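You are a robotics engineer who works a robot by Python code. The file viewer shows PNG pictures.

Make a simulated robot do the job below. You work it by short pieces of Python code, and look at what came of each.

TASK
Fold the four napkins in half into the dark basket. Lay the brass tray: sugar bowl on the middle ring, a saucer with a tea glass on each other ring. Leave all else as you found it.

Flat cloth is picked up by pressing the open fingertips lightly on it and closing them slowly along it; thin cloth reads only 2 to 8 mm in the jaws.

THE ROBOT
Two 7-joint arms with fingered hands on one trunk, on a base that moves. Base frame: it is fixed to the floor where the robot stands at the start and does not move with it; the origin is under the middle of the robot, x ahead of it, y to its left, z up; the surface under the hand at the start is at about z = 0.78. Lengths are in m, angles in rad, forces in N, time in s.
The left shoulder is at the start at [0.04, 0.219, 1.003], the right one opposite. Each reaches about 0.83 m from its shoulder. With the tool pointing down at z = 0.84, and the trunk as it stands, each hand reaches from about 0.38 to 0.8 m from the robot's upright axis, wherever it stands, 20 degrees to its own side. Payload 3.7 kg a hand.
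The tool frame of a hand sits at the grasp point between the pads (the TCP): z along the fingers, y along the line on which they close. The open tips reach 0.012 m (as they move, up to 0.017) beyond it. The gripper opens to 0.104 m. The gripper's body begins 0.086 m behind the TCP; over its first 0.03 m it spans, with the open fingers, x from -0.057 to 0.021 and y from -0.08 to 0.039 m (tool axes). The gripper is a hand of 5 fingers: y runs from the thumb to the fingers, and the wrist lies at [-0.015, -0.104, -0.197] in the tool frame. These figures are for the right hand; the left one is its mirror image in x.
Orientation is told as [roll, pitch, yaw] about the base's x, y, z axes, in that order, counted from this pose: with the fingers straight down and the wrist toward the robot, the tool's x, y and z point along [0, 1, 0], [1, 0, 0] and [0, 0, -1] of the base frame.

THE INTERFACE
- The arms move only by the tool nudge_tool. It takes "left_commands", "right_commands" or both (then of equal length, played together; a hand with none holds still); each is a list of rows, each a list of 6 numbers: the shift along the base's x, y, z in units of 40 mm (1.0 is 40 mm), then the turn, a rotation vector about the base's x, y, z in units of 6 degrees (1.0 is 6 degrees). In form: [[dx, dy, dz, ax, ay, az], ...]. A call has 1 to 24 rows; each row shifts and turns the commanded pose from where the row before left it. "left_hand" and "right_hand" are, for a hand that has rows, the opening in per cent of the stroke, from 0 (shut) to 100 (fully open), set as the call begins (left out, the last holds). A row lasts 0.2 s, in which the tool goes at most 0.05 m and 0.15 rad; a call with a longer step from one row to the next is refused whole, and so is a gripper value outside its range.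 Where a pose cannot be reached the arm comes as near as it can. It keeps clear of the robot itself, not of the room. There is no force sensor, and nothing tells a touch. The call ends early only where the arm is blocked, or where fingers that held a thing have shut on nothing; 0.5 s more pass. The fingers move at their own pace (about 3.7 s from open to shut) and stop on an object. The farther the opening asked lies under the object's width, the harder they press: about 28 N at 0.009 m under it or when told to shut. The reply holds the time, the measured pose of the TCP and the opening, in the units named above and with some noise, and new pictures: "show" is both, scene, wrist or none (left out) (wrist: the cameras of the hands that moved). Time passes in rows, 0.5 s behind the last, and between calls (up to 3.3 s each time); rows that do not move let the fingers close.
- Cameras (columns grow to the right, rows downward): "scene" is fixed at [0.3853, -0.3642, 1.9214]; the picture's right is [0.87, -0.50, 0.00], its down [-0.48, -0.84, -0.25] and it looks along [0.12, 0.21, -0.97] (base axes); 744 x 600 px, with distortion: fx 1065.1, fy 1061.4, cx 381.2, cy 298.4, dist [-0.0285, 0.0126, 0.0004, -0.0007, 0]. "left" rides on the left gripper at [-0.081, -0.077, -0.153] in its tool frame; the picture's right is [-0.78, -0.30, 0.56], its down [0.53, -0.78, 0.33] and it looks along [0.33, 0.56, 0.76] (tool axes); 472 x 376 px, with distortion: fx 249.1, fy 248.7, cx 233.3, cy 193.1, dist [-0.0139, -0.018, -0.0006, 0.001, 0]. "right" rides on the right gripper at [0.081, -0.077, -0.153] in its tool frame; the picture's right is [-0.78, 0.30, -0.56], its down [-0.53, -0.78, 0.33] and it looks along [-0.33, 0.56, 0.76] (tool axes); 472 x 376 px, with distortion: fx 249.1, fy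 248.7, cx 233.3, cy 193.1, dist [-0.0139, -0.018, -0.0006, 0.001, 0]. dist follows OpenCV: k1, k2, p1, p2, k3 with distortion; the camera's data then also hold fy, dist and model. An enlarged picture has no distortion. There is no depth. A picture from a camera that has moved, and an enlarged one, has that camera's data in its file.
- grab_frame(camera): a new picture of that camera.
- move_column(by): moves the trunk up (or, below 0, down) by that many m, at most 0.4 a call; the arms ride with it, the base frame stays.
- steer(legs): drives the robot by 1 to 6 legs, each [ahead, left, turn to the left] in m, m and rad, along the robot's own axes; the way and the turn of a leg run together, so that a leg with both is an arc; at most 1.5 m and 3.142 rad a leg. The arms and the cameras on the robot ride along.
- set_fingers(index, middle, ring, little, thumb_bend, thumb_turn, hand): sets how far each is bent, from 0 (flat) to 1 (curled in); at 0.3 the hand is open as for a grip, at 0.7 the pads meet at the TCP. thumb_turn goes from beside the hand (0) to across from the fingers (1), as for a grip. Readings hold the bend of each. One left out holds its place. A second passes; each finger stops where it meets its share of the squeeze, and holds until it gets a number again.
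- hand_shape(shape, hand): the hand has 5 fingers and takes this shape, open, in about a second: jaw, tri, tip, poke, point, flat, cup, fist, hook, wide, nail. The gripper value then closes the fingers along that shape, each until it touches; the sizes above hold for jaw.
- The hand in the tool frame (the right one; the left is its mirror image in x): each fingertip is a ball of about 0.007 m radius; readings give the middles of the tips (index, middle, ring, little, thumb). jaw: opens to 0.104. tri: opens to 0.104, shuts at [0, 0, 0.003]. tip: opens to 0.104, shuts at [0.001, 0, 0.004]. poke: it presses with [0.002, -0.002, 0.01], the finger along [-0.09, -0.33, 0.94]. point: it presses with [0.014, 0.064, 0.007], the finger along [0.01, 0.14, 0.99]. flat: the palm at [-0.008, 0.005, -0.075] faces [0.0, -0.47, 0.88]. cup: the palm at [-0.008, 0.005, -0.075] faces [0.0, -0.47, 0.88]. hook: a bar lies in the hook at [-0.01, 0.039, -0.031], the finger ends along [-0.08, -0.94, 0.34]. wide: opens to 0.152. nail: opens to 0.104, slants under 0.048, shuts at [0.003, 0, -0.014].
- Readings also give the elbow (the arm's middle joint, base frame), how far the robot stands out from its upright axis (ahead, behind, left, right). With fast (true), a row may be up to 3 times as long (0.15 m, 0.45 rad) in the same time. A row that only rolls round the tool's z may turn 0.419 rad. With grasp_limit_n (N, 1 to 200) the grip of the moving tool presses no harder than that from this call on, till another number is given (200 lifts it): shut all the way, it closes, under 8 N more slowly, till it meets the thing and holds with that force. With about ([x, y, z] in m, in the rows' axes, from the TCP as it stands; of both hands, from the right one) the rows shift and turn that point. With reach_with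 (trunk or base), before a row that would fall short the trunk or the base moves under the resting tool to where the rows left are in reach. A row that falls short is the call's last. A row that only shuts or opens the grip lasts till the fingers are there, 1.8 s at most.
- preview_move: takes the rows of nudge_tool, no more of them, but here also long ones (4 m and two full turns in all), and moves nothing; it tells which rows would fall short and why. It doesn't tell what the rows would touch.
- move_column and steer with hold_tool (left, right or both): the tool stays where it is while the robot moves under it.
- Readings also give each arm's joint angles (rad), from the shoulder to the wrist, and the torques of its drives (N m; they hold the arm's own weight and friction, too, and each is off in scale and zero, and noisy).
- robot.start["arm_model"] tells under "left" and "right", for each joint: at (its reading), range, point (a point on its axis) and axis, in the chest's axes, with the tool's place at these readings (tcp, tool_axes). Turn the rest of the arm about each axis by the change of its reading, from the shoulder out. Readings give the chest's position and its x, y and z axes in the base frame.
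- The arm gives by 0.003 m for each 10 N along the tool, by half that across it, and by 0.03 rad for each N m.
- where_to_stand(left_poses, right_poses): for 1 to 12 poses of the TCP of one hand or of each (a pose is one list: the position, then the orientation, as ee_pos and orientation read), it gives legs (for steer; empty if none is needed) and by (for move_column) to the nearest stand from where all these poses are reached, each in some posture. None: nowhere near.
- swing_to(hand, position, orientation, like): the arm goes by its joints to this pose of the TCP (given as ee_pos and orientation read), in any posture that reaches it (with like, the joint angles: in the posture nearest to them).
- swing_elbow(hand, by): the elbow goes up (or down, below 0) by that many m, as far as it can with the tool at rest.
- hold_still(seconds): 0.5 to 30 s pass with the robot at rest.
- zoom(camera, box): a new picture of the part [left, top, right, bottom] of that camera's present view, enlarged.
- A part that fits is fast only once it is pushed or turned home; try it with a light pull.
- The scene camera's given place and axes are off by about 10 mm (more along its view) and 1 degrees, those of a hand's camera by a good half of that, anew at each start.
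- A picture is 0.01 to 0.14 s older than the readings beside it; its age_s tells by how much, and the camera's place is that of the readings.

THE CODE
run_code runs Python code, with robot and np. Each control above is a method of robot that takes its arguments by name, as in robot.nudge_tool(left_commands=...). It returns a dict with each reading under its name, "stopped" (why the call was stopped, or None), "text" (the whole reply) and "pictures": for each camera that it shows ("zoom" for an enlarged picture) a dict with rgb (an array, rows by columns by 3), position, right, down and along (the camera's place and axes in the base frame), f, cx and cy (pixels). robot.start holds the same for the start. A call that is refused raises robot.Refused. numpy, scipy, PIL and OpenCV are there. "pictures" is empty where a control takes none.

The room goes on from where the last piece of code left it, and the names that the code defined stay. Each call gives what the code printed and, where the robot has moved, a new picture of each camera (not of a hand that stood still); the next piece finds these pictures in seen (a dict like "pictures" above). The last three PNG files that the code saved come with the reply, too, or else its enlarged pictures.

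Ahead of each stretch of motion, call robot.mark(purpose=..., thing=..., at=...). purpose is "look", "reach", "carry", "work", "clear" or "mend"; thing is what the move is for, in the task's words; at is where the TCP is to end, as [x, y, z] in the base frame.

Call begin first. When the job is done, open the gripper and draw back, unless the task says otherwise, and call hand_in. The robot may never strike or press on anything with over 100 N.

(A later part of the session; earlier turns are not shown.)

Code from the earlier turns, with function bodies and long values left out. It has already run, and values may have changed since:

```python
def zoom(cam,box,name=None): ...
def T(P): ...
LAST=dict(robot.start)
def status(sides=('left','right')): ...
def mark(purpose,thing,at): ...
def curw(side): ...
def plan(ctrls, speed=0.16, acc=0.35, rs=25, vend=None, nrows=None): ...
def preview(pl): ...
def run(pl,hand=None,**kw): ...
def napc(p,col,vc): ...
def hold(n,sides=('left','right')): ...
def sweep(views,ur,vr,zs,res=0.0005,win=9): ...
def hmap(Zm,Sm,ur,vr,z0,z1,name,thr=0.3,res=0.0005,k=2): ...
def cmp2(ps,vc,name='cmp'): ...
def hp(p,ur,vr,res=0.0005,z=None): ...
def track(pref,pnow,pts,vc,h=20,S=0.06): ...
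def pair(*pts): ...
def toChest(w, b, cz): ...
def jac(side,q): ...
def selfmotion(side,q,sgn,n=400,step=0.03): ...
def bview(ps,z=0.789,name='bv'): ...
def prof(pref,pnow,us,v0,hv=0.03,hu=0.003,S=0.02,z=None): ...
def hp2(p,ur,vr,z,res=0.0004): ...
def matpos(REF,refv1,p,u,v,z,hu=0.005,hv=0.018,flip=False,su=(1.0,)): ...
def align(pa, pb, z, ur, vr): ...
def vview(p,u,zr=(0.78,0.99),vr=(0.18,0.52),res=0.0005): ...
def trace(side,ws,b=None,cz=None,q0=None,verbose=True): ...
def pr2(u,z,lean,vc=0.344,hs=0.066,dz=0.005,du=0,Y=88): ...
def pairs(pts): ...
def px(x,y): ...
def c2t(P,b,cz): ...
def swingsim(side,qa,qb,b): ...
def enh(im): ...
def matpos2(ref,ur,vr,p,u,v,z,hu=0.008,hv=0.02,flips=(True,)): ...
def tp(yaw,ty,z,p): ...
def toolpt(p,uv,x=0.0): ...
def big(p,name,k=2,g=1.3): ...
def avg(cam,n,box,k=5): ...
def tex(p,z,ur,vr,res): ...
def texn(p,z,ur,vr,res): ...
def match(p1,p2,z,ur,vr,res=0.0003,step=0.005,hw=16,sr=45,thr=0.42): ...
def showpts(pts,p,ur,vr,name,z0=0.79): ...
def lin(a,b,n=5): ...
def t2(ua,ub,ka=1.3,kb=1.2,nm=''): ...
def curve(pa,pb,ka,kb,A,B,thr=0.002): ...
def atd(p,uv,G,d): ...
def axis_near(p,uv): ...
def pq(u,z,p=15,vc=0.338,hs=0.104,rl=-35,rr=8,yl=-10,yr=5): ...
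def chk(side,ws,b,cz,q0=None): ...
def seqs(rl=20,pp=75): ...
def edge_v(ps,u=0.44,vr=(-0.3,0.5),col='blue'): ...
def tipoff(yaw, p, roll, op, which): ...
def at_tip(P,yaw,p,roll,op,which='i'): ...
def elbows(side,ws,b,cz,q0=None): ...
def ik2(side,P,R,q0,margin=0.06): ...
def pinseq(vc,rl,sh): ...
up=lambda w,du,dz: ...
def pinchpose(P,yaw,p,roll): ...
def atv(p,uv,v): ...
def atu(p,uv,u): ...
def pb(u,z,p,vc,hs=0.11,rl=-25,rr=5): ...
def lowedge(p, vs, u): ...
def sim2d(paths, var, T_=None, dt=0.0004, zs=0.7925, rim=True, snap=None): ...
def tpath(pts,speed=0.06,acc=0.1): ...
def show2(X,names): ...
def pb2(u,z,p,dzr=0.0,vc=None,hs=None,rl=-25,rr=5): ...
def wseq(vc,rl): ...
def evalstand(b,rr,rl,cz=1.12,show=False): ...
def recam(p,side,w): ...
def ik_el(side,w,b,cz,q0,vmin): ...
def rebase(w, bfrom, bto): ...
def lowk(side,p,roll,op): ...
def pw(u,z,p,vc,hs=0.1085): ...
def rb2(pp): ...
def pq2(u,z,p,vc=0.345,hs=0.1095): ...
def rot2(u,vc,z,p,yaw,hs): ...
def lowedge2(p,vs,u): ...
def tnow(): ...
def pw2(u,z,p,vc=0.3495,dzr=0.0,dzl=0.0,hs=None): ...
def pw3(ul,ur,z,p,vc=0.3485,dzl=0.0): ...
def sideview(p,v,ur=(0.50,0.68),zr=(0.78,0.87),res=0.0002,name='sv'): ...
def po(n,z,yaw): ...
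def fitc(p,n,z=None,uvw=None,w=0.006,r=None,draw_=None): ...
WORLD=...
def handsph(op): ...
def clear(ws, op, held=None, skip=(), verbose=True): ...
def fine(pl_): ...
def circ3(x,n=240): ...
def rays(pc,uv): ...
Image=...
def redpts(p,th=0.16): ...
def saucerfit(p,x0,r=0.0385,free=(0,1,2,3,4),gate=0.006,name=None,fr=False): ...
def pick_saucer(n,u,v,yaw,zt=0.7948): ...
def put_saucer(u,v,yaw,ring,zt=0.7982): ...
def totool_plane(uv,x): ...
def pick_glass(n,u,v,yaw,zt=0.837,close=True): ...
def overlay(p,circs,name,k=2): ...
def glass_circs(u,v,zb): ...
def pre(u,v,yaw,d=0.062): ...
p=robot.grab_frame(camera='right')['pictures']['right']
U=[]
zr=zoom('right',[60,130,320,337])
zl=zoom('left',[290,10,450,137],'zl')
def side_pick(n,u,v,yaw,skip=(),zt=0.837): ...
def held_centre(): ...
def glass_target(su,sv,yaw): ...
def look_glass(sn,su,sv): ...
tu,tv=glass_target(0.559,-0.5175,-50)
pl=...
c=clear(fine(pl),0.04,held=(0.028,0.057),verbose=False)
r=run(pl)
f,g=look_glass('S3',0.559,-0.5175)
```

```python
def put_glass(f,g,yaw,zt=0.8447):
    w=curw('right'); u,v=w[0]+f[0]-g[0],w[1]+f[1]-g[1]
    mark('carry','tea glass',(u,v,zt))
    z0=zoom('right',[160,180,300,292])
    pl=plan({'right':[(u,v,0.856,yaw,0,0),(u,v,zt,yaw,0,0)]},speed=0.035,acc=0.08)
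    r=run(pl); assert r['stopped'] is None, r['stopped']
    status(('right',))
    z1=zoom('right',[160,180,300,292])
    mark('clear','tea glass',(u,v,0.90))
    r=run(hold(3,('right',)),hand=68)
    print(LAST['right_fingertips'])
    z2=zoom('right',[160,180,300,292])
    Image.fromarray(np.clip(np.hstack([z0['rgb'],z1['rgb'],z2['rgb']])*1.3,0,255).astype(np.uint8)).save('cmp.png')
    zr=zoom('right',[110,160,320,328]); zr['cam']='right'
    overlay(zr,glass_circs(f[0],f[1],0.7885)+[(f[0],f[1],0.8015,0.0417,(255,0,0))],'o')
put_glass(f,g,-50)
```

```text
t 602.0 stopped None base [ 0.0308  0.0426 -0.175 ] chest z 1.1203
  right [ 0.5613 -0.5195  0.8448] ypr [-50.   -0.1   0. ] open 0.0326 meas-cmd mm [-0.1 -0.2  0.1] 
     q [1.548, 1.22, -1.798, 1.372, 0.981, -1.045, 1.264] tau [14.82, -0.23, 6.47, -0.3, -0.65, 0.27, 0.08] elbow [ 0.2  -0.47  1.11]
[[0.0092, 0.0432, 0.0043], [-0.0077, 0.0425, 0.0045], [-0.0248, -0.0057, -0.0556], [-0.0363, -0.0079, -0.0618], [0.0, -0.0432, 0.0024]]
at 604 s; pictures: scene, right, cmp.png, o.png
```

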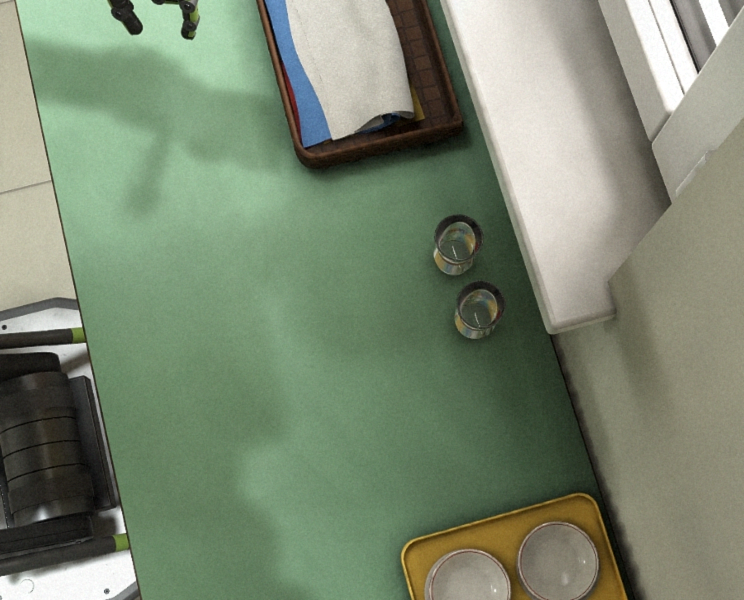

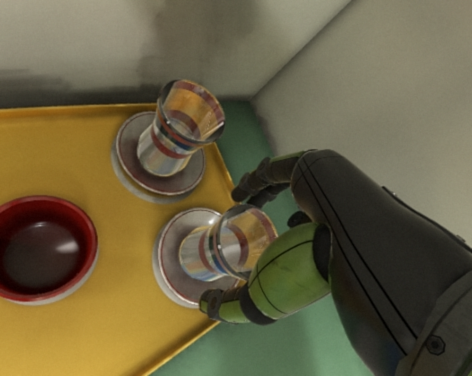

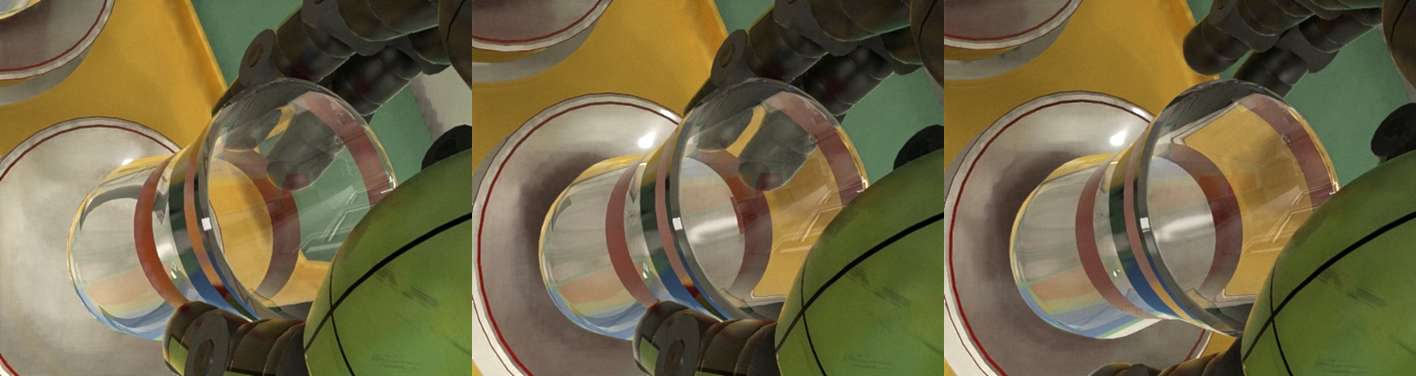

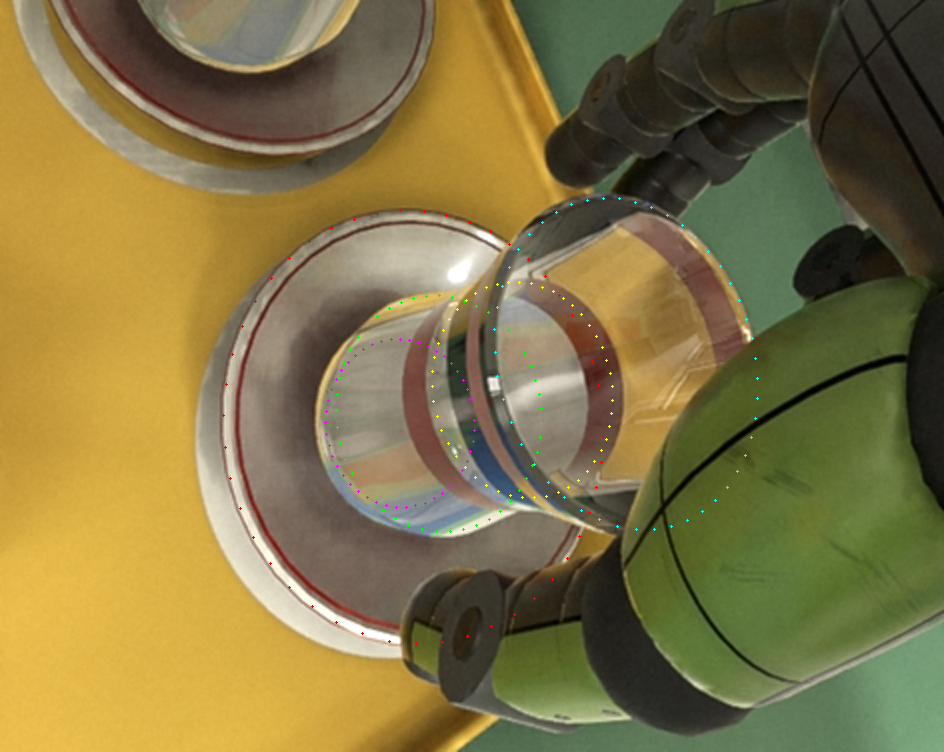

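```python
WORLD['G3']=(0.559,-0.517,0.025,0.869); WORLD['G2']=(0.6413,-0.0255,0.025,0.861)
u,v=WORLD['G2'][:2]; a=pre(u,v,-15,0.066); print(a)
mark('reach','tea glass',(u,v,0.837))
pl=plan({'right':[(0.5595,-0.5175,0.875,-50,0,0),(0.559,-0.516,0.918,-50,0,0),(0.558,-0.44,0.92,-42,0,0),(0.58,-0.22,0.875,-20,0,0),(a[0]-0.008,a[1]-0.03,0.848,-15,0,0),(a[0],a[1],0.845,-15,0,0)]},speed=0.22,acc=0.3)
c=clear(fine(pl),0.073,verbose=False); print(len(pl['right']),c)
c2=clear(fine(pl)[12:],0.073,verbose=False); print(c2)
r=preview(pl); assert 'every row' in r['text'] and c[0][0]>=4 and c2[0][0]>=8
r=run(pl)
status(('right',))
p=robot.grab_frame(camera='right')['pictures']['right']; p['cam']='right'
f=fitc(p,'G2',uvw=(u,v),w=0.004); print('G2',f)
zr=zoom('right',[60,130,320,337]); zr['cam']='right'
overlay(zr,glass_circs(f[0],f[1],0.781),'o')
```

```text
(np.float64(0.6242179430232336), np.float64(-0.08925110453507851))
15 [(6, 'G3', 0), (29, 'G4', 0), (31, 'S3', 0), (32, 'sill', 60), (38, 'wall', 60)]
[(27, 'G3', 0), (32, 'sill', 48), (38, 'wall', 48), (40, 'G2', 48), (45, 'G4', 1)]
preview rows 15 : every row is in reach
right fingertips at the last pose, as now bent (base frame): [[0.623, -0.257, 0.841], [0.614, -0.271, 0.841], [0.564, -0.262, 0.901], [0.556, -0.272, 0.907], [0.544, -0.222, 0.842]]
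t 607.5 stopped None base [ 0.0308  0.0427 -0.175 ] chest z 1.1197
  right [ 0.6243 -0.0894  0.8453] ypr [-15.1   0.    0.1] open 0.0728 meas-cmd mm [ 0.1 -0.2  0.3] 
     q [1.534, 0.506, -1.765, 1.55, 0.88, -1.244, 1.496] tau [21.66, -0.04, 6.39, 0.31, -0.73, 0.25, 0.05] elbow [ 0.36 -0.32  1.11]
G2 [ 0.642  -0.0257  0.0247 73.    ]
at 608 s; pictures: scene, right, o.png
```

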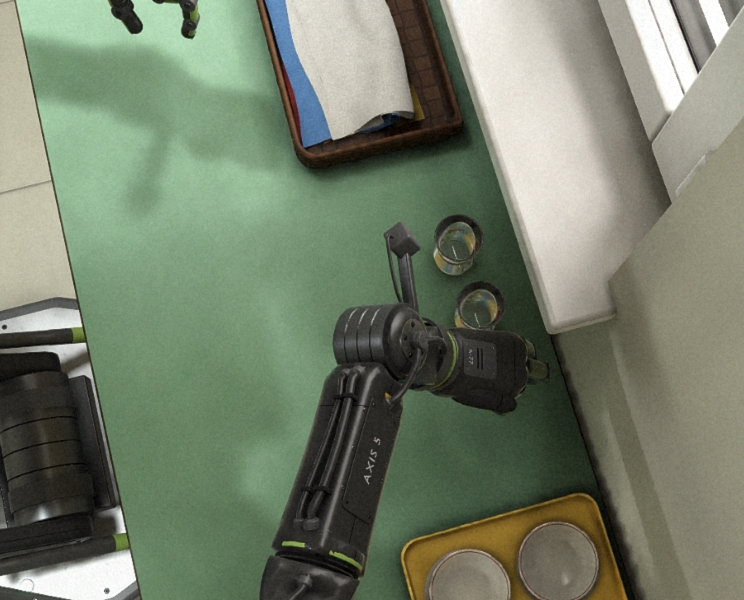

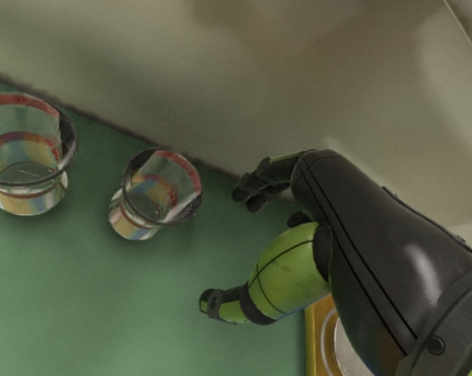

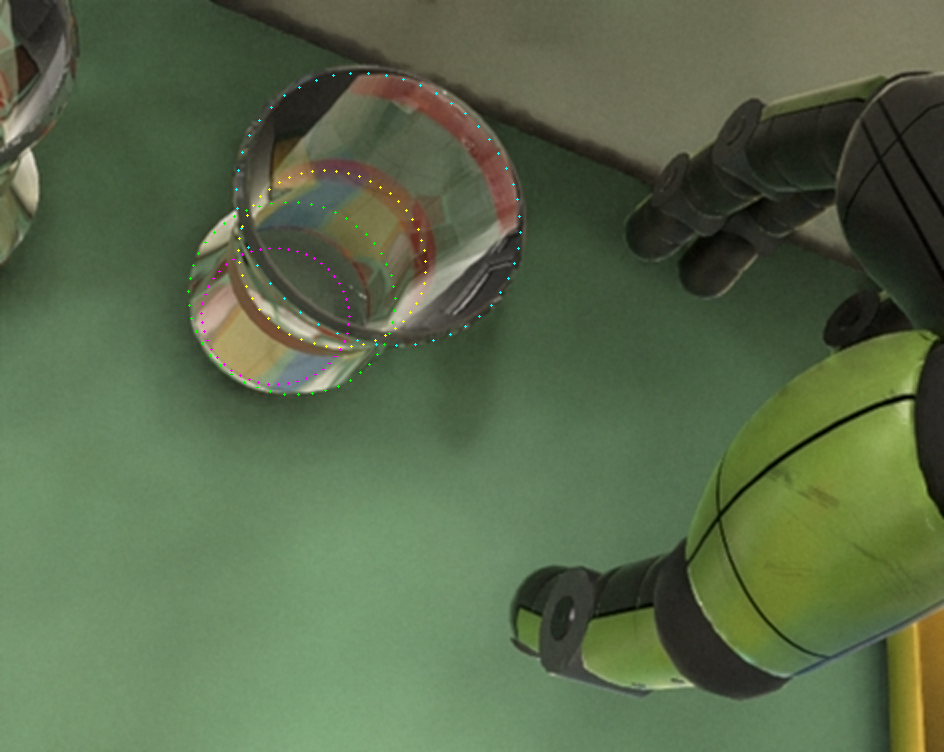

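```python
WORLD['G2']=(0.642,-0.0256,0.025,0.861)
side_pick('G2',0.642,-0.0256,-15)
```

```text
[(6, 'G2', 32), (17, 'wall', 32), (20, 'sill', 32), (44, 'G1', 32), (144, 'S2', 0)]
before closing [ 0.6443 -0.0249  0.0233 56.    ] tcp [ 0.6433 -0.0265  0.8365]
None
t 612.3 stopped None base [ 0.0308  0.0426 -0.175 ] chest z 1.1168
  right [ 0.6432 -0.0267  0.8364] ypr [-15.1   0.    0.1] open 0.0319 meas-cmd mm [-0.7 -0.5 -0.6] 
     q [1.515, 0.302, -1.759, 1.358, 0.901, -1.25, 1.504] tau [23.74, -0.67, 6.16, -0.05, -0.78, 0.11, 0.06] elbow [ 0.38 -0.26  1.1 ]
[[0.0088, 0.0211, 0.0046], [-0.0073, 0.02, 0.0035], [-0.0247, -0.0075, -0.0629], [-0.0363, -0.0077, -0.0677], [0.0002, -0.0295, 0.0023]]
held centre [ 0.6397 -0.0257 -0.0036]
at 612 s; pictures: scene, right, o1.png, o2.png
```

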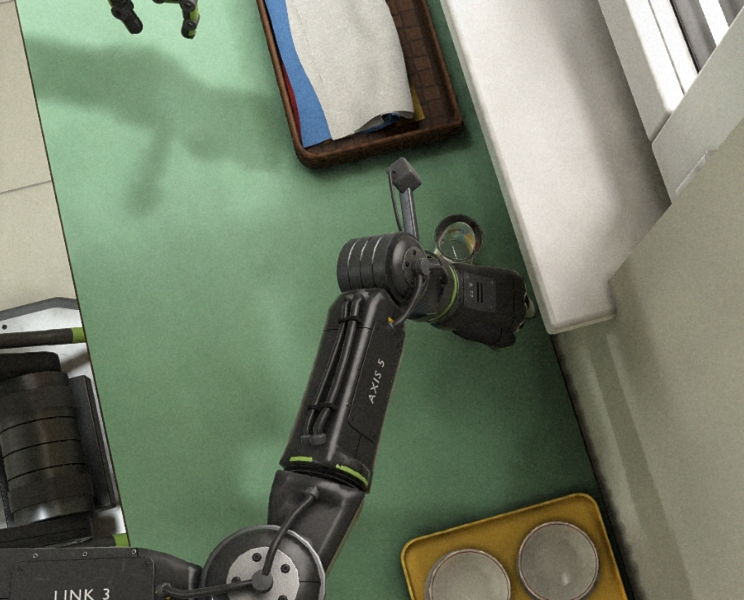

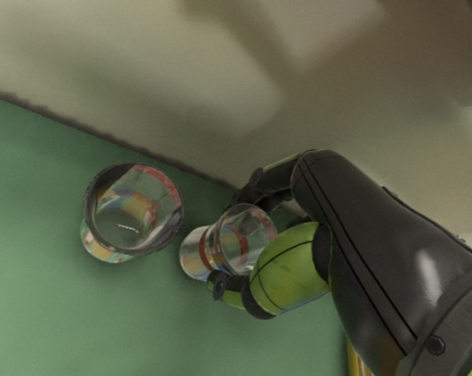

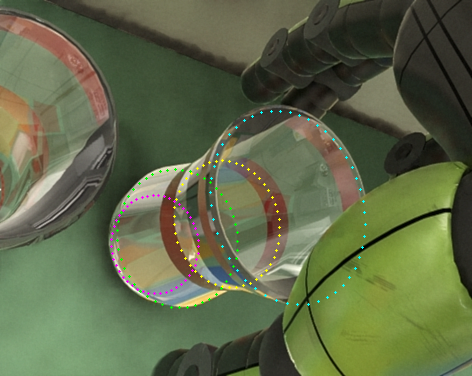

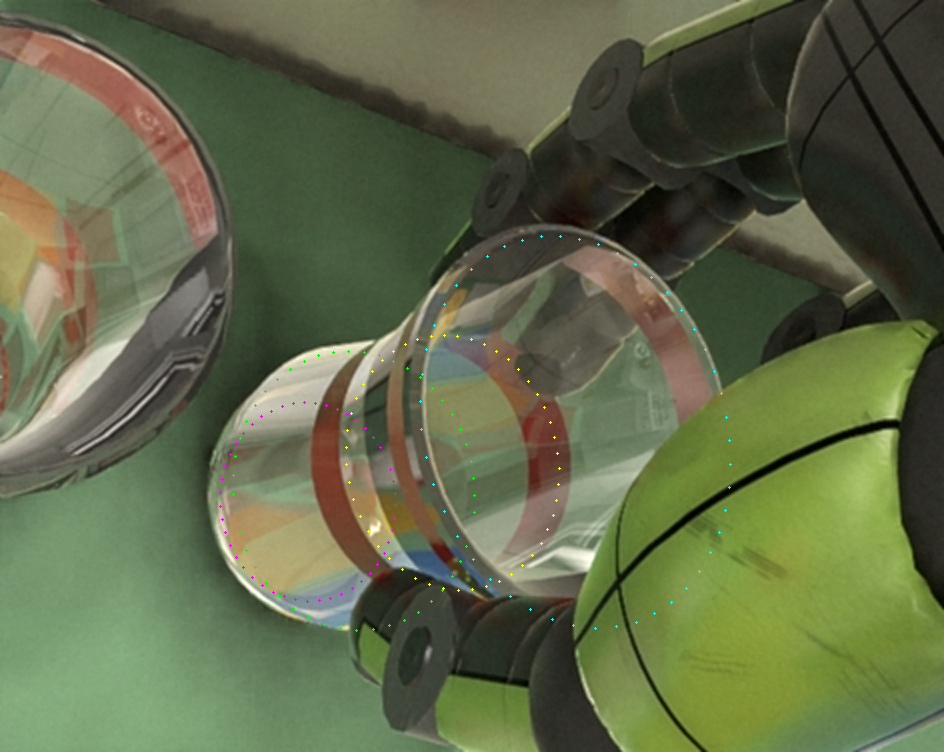

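```python
WORLD.pop('G2')
tu,tv=glass_target(0.653,-0.298,-45); print(tu,tv)
mark('carry','tea glass',(tu,tv,0.845))
pl=plan({'right':[(0.641,-0.029,0.849,-15,0,0),(0.612,-0.07,0.86,-17,0,0),(0.605,-0.18,0.885,-30,0,0),(tu-0.004,tv+0.008,0.89,-45,0,0),(tu,tv,0.87,-45,0,0)]},speed=0.15,acc=0.25)
c=clear(fine(pl),0.04,held=(0.028,0.057),verbose=False); print(len(pl['right']),c)
print(clear([np.array([tu,tv,z,-45,0,0]) for z in (0.845,0.87,0.9,0.92)],0.073,verbose=False))
r=preview(pl); assert 'every row' in r['text'] and c[0][0]>7
r=run(pl)
f,g=look_glass('S2',0.653,-0.298)
```

```text
0.6561455844122717 -0.30024558441227156
14 [(10, 'held-S2', 56), (20, 'sill', 8), (21, 'wall', 56), (24, 'held-G1', 0), (31, 'held-S1', 56)]
[(15, 'wall', 0), (31, 'S2', 0), (44, 'S1', 0), (61, 'sill', 0), (69, 'B', 0)]
preview rows 14 : every row is in reach
right fingertips at the last pose, as now bent (base frame): [[0.578, -0.469, 0.866], [0.563, -0.477, 0.866], [0.534, -0.462, 0.933], [0.525, -0.468, 0.938], [0.545, -0.431, 0.867]]
t 616.1 stopped None base [ 0.0308  0.0426 -0.175 ] chest z 1.1195
  right [ 0.656  -0.3005  0.8704] ypr [-44.8  -0.    0. ] open 0.0319 meas-cmd mm [-0.1 -0.3  0.4] 
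     q [1.564, 0.745, -1.73, 1.33, 0.951, -1.318, 1.503] tau [22.86, -0.64, 6.09, 0.3, -0.76, 0.09, 0.09] elbow [ 0.32 -0.38  1.12]
[[0.0088, 0.0211, 0.0046], [-0.0073, 0.02, 0.0035], [-0.0254, -0.005, -0.0646], [-0.0371, -0.0042, -0.071], [0.0002, -0.0295, 0.0023]]
S2 [ 0.6533 -0.2979  0.0418 81.    ]
glass [ 0.6535 -0.298  -0.0036]
at 616 s; pictures: scene, right, o.png
```

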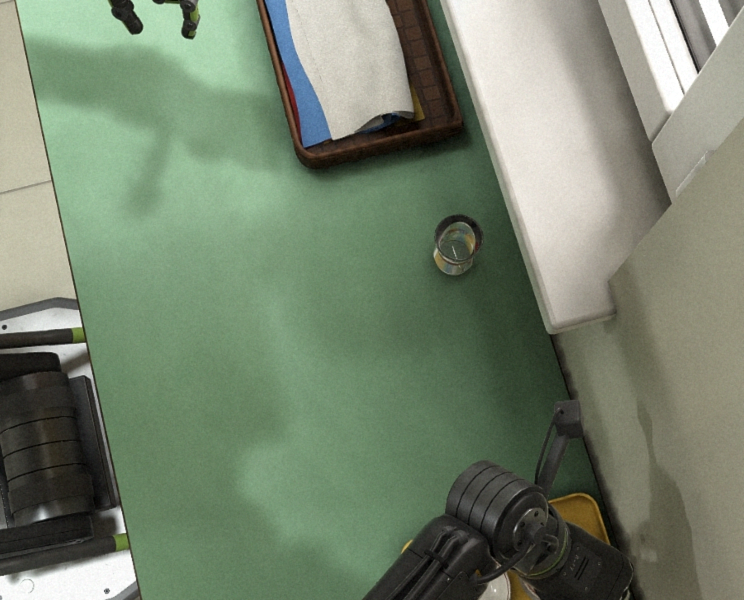

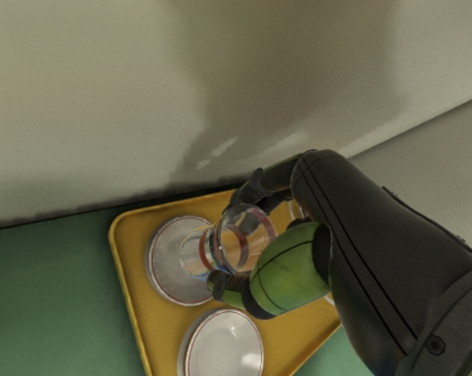

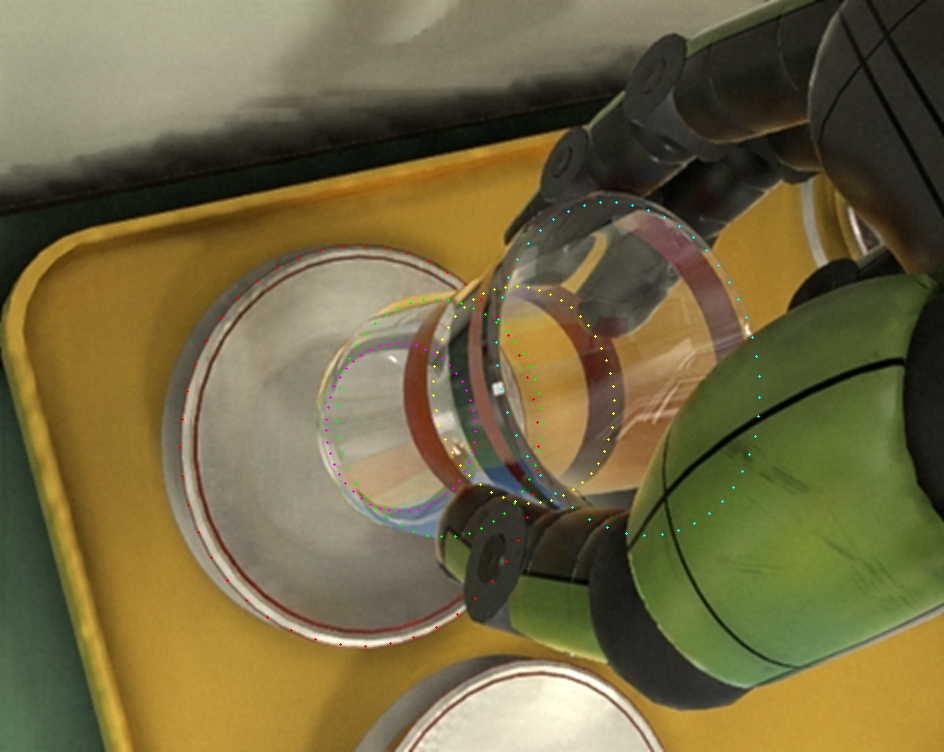

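```python
f=np.array(f); f[1]-=0.0007
put_glass(f,g,-45,zt=0.8438)
```

```text
t 617.6 stopped None base [ 0.0308  0.0426 -0.175 ] chest z 1.121
  right [ 0.6559 -0.3011  0.8442] ypr [-44.8  -0.1  -0. ] open 0.0319 meas-cmd mm [-0.1 -0.2  0.4] 
     q [1.524, 0.735, -1.756, 1.311, 0.93, -1.267, 1.536] tau [21.09, -0.12, 5.85, -0.02, -0.83, 0.14, 0.15] elbow [ 0.32 -0.38  1.11]
[[0.0085, 0.0431, 0.0035], [-0.0071, 0.0426, 0.0043], [-0.0255, -0.0063, -0.0562], [-0.036, -0.0081, -0.0616], [-0.0004, -0.0435, 0.0031]]
at 619 s; pictures: scene, right, cmp.png, o.png
```

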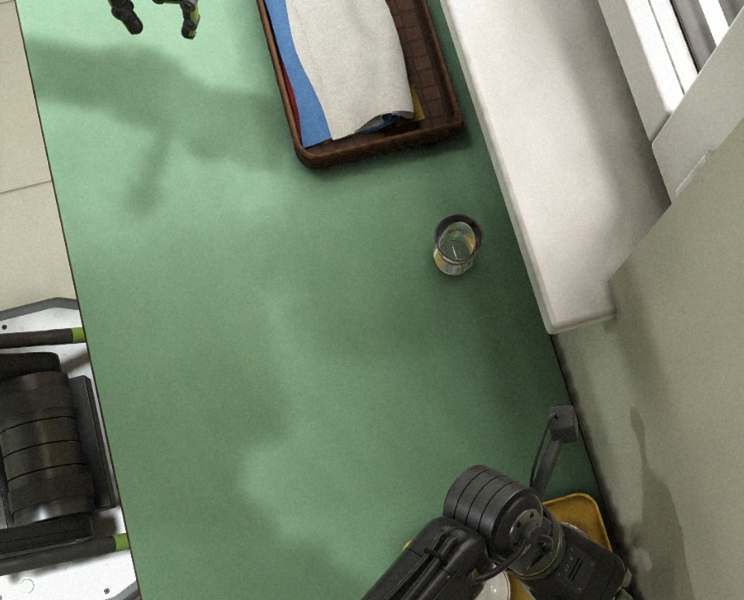

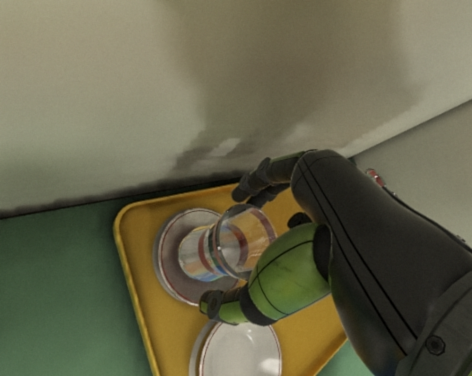

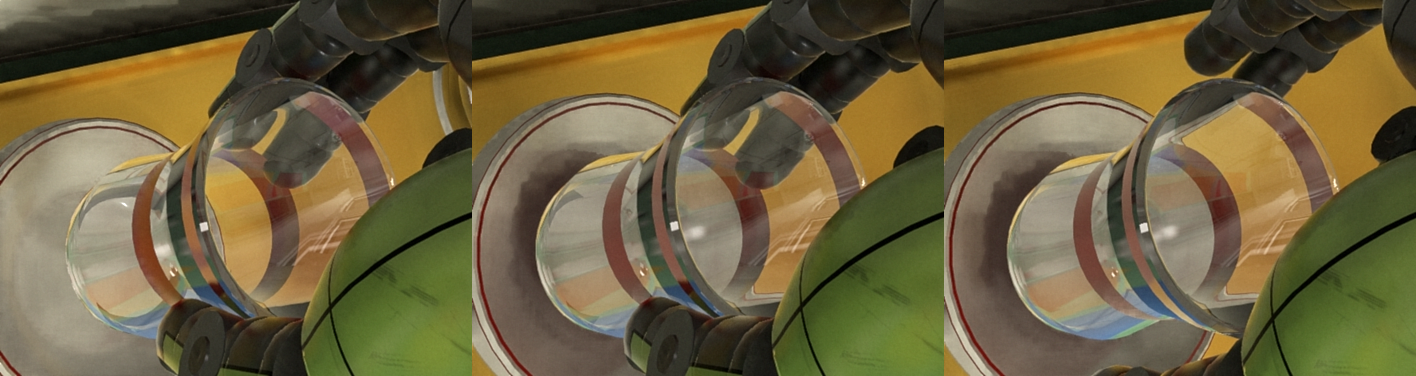

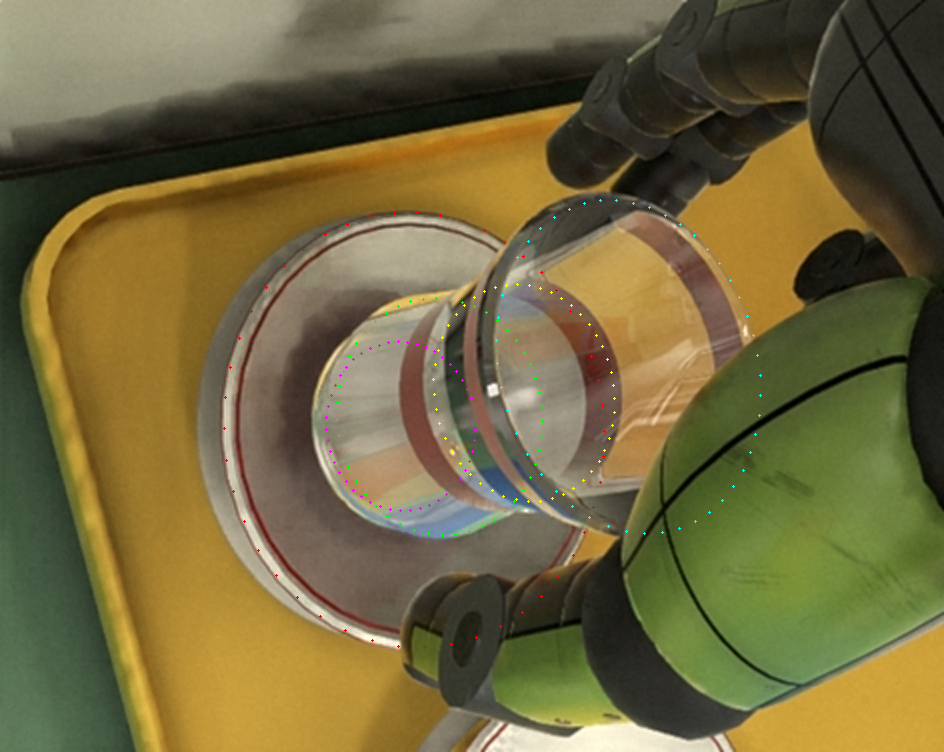

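```python
WORLD['G2']=(0.6537,-0.2975,0.025,0.869); WORLD['G1']=(0.6405,0.050,0.025,0.861)
u,v=WORLD['G1'][:2]; a=pre(u,v,-15,0.066); print(a)
mark('reach','tea glass',(u,v,0.837))
pl=plan({'right':[(0.654,-0.299,0.875,-45,0,0),(0.653,-0.298,0.916,-45,0,0),(0.595,-0.255,0.916,-33,0,0),(0.585,-0.13,0.865,-17,0,0),(a[0]-0.008,a[1]-0.03,0.846,-15,0,0),(a[0],a[1],0.845,-15,0,0)]},speed=0.2,acc=0.3)
c=clear(fine(pl),0.073,verbose=False); print(len(pl['right']),c)
c2=clear(fine(pl)[12:],0.073,verbose=False); print(c2)
r=preview(pl); assert 'every row' in r['text'] and c[0][0]>=4 and c2[0][0]>=8
r=run(pl)
status(('right',))
p=robot.grab_frame(camera='right')['pictures']['right']; p['cam']='right'
f=fitc(p,'G1',uvw=(u,v),w=0.004); print('G1',f)
zr=zoom('right',[60,130,320,337]); zr['cam']='right'
overlay(zr,glass_circs(f[0],f[1],0.781),'o')
```

```text
(np.float64(0.6234179430232336), np.float64(-0.01375110453507851))
14 [(5, 'G2', 0), (15, 'wall', 0), (30, 'S2', 0), (32, 'sill', 56), (40, 'G1', 56)]
[(18, 'wall', 0), (23, 'G2', 0), (32, 'sill', 44), (40, 'G1', 44), (83, 'S2', 0)]
preview rows 14 : every row is in reach
right fingertips at the last pose, as now bent (base frame): [[0.641, -0.184, 0.841], [0.633, -0.198, 0.841], [0.581, -0.189, 0.901], [0.575, -0.198, 0.907], [0.561, -0.149, 0.842]]
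t 623.0 stopped None base [ 0.0308  0.0427 -0.175 ] chest z 1.1193
  right [ 0.6235 -0.0143  0.8455] ypr [-14.7   0.1  -0.2] open 0.0733 meas-cmd mm [ 0.1 -0.6  0.5] 
     q [1.531, 0.302, -1.761, 1.44, 0.894, -1.306, 1.56] tau [22.32, -0.03, 6.23, 0.35, -0.8, 0.18, 0.06] elbow [ 0.38 -0.25  1.1 ]
G1 [ 0.6397  0.0503  0.0248 68.    ]
at 623 s; pictures: scene, right, o.png
```

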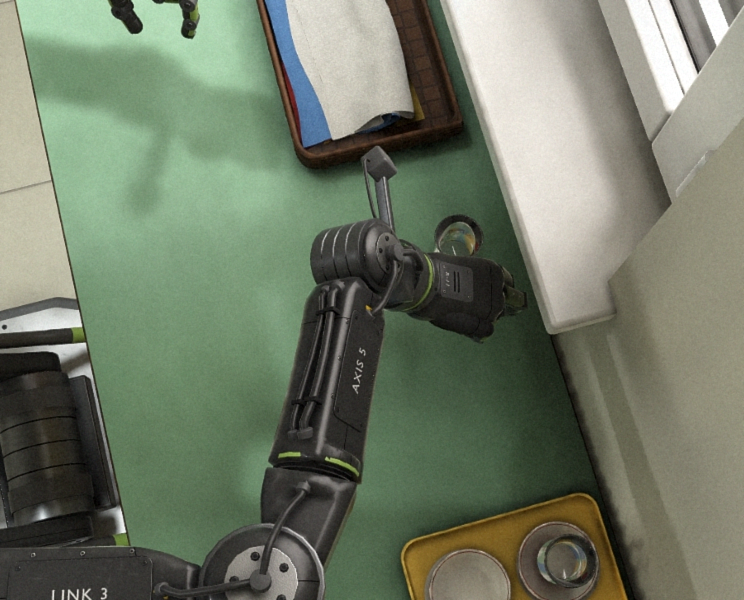

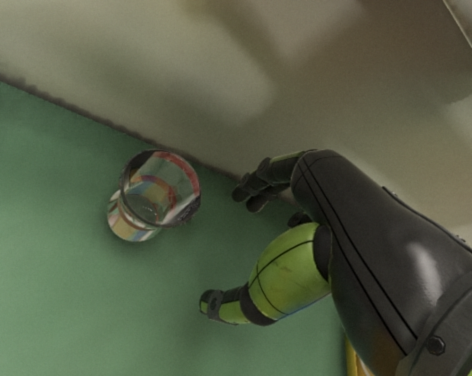

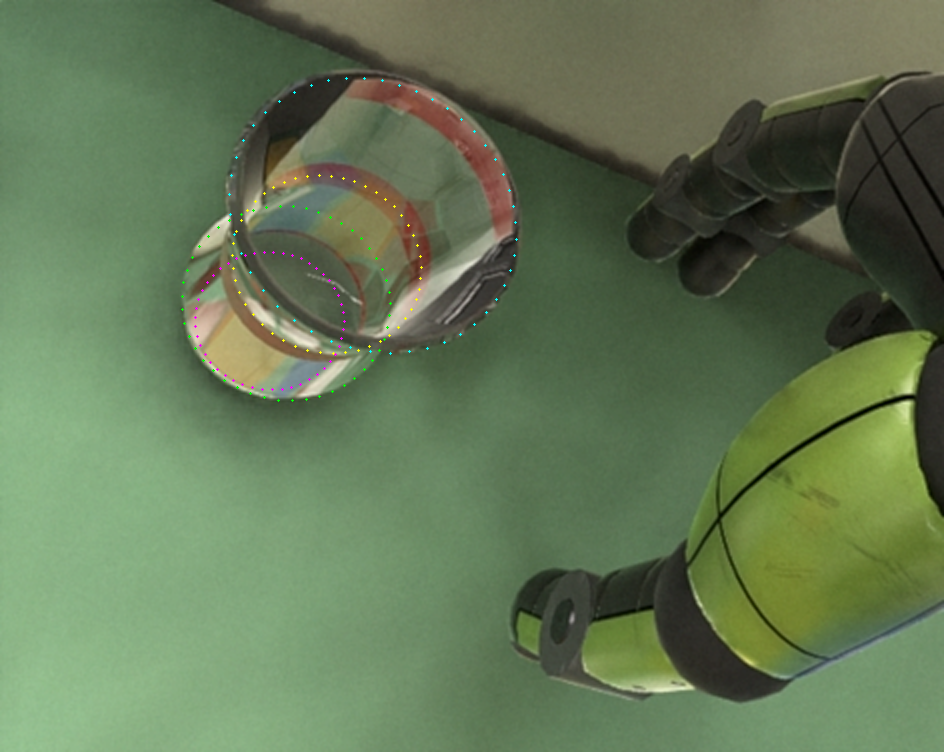

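```python
WORLD['G1']=(0.6398,0.0504,0.025,0.861)
side_pick('G1',0.6398,0.0504,-15)
```

```text
[(6, 'G1', 32), (19, 'wall', 32), (22, 'sill', 32), (204, 'G2', 0), (208, 'S2', 0)]
before closing [ 0.6422  0.051   0.0233 63.    ] tcp [0.6419 0.0486 0.837 ]
None
t 628.0 stopped None base [ 0.0308  0.0427 -0.175 ] chest z 1.1193
  right [0.6416 0.0488 0.8368] ypr [-14.7   0.1  -0.2] open 0.033 meas-cmd mm [-0.1 -1.1 -0.2] 
     q [1.487, 0.087, -1.731, 1.183, 0.895, -1.297, 1.517] tau [23.32, -0.34, 5.38, 0.44, -0.8, 0.13, 0.08] elbow [ 0.39 -0.19  1.09]
[[0.0088, 0.0214, 0.0039], [-0.0091, 0.0199, 0.0043], [-0.0242, -0.0067, -0.0635], [-0.0362, -0.007, -0.0678], [0.0002, -0.0293, 0.0034]]
held centre [ 0.6383  0.0497 -0.0035]
at 628 s; pictures: scene, right, o1.png, o2.png
```

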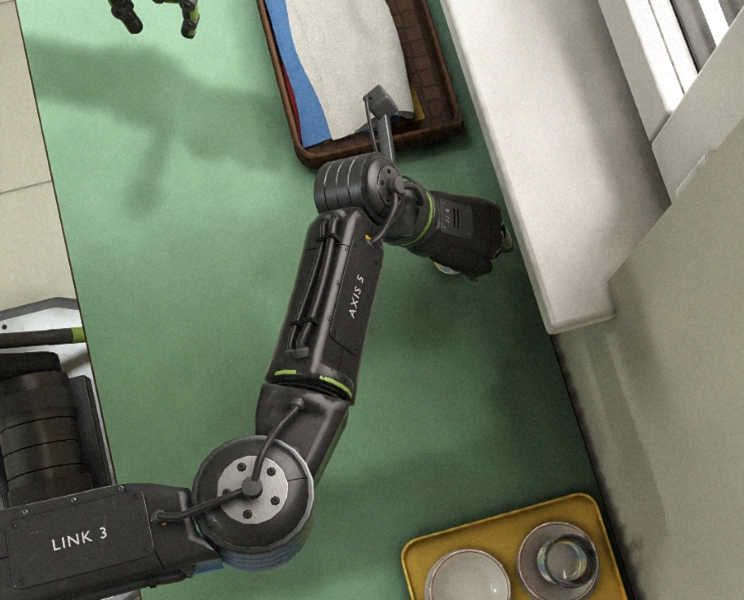

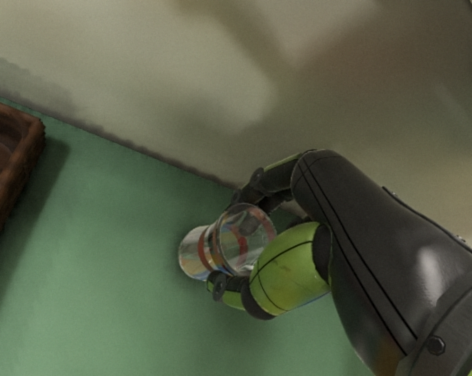

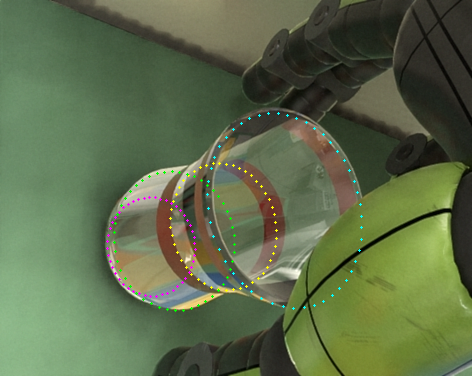

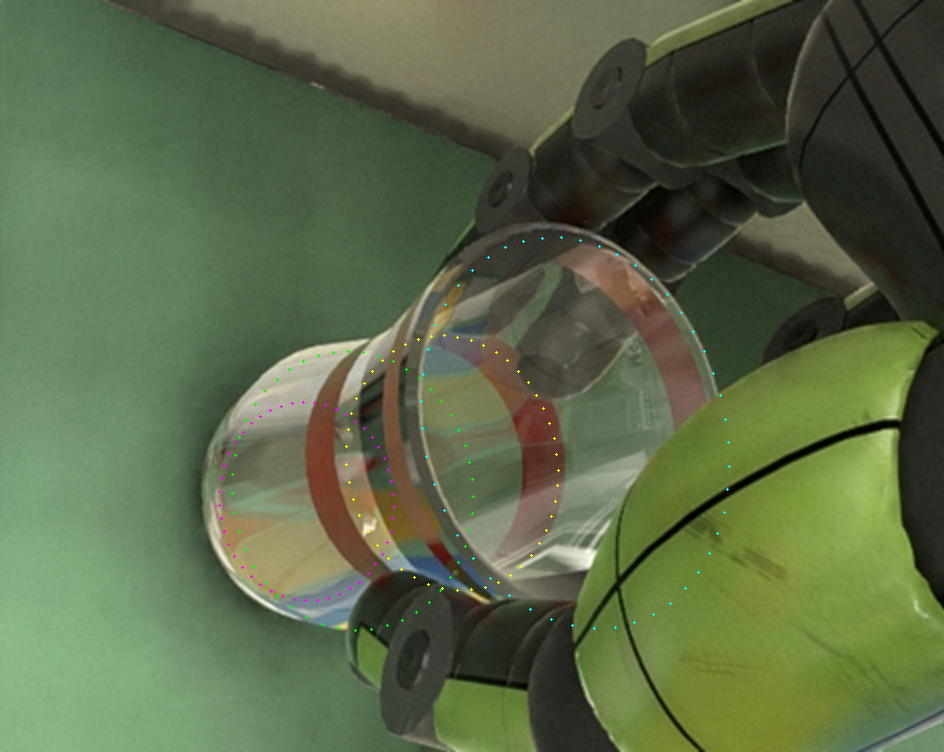

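```python
WORLD.pop('G1')
tu,tv=glass_target(0.557,-0.3025,-52); print(tu,tv)
mark('carry','tea glass',(tu,tv,0.845))
pl=plan({'right':[(0.639,0.047,0.849,-15,0,0),(0.60,0.0,0.862,-18,0,0),(0.555,-0.14,0.887,-38,0,0),(tu-0.003,tv+0.008,0.89,-52,0,0),(tu,tv,0.87,-52,0,0)]},speed=0.16,acc=0.25)
c=clear(fine(pl),0.04,held=(0.028,0.057),verbose=False); print(len(pl['right']),c)
print(clear([np.array([tu,tv,z,-52,0,0]) for z in (0.845,0.87,0.9,0.92)],0.073,verbose=False))
r=preview(pl); assert 'every row' in r['text'] and c[0][0]>7
r=run(pl)
f,g=look_glass('S1',0.557,-0.3025)
```

```text
0.5597548151636399 -0.30495803763762347
16 [(10, 'held-S1', 64), (22, 'sill', 6), (26, 'held-S2', 64), (29, 'wall', 0), (38, 'G2', 64)]
[(31, 'S1', 0), (32, 'G2', 0), (36, 'B', 0), (40, 'S2', 0), (104, 'sill', 0)]
preview rows 16 : every row is in reach
right fingertips at the last pose, as now bent (base frame): [[0.482, -0.452, 0.866], [0.465, -0.458, 0.866], [0.44, -0.439, 0.933], [0.429, -0.444, 0.938], [0.453, -0.409, 0.867]]
t 632.2 stopped None base [ 0.0308  0.0426 -0.175 ] chest z 1.1191
  right [ 0.56   -0.3062  0.8699] ypr [-52.   -0.   -0.1] open 0.0323 meas-cmd mm [ 0.2 -1.3 -0.1] 
     q [1.592, 0.958, -1.766, 1.766, 0.909, -1.517, 1.792] tau [17.44, -0.97, 6.23, 0.73, -0.89, -0.11, 0.17] elbow [ 0.27 -0.43  1.12]
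[[0.0088, 0.0214, 0.0039], [-0.0086, 0.0192, 0.004], [-0.0254, -0.0037, -0.0663], [-0.0372, -0.0062, -0.0699], [0.0002, -0.0293, 0.0034]]
S1 [ 0.5572 -0.301   0.0418 83.    ]
glass [ 0.5577 -0.3034 -0.0037]
at 632 s; pictures: scene, right, o.png
```

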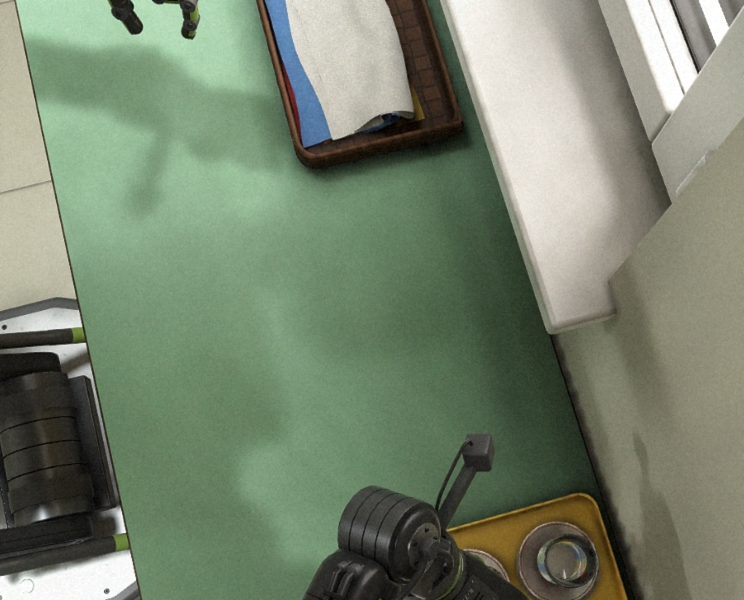

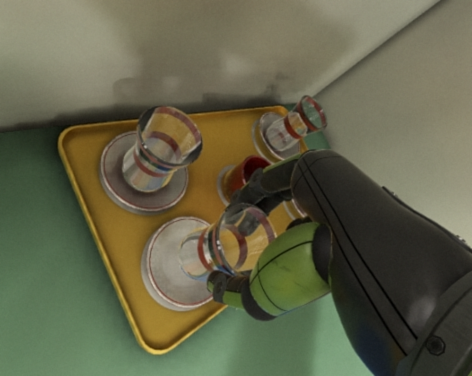

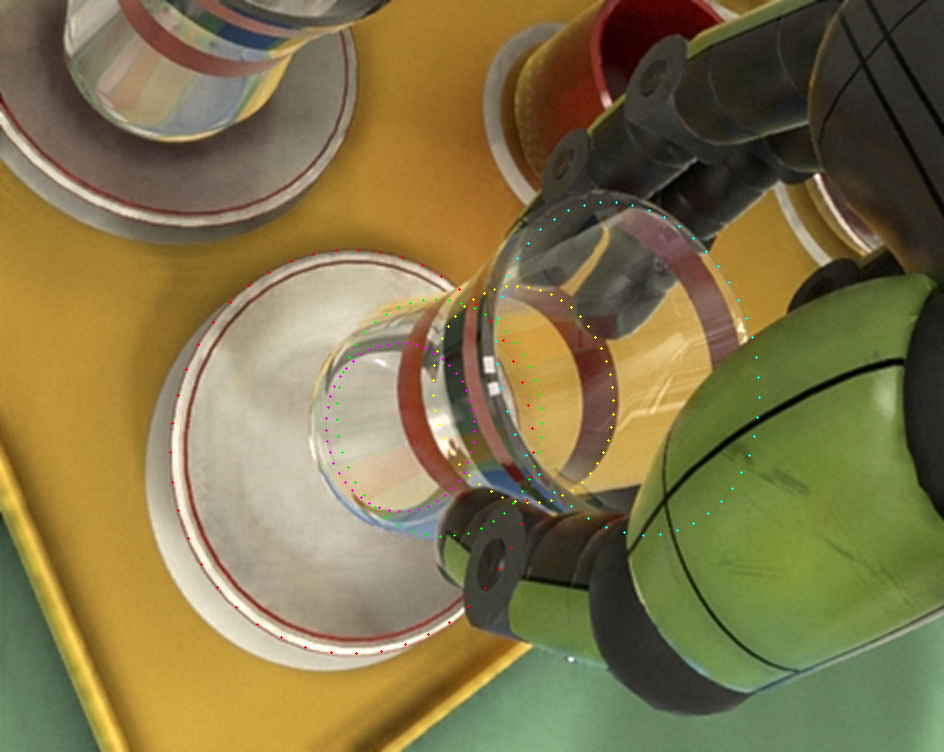

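```python
g=np.array([0.5588,-0.3021,-0.0037])
put_glass(f,g,-52,zt=0.844)
```

```text
t 633.7 stopped None base [ 0.0308  0.0426 -0.175 ] chest z 1.1191
  right [ 0.5575 -0.3045  0.8448] ypr [-52.  -0.   0.] open 0.0323 meas-cmd mm [-0.7 -0.7  0.8] 
     q [1.539, 0.951, -1.777, 1.761, 0.867, -1.484, 1.829] tau [17.26, 0.35, 5.82, 0.73, -0.77, -0.03, 0.05] elbow [ 0.27 -0.43  1.11]
[[0.0091, 0.0428, 0.0045], [-0.0085, 0.0433, 0.0036], [-0.0246, -0.0072, -0.0557], [-0.0359, -0.0073, -0.0622], [0.0006, -0.0442, 0.0034]]
at 635 s; pictures: scene, right, cmp.png, o.png
```

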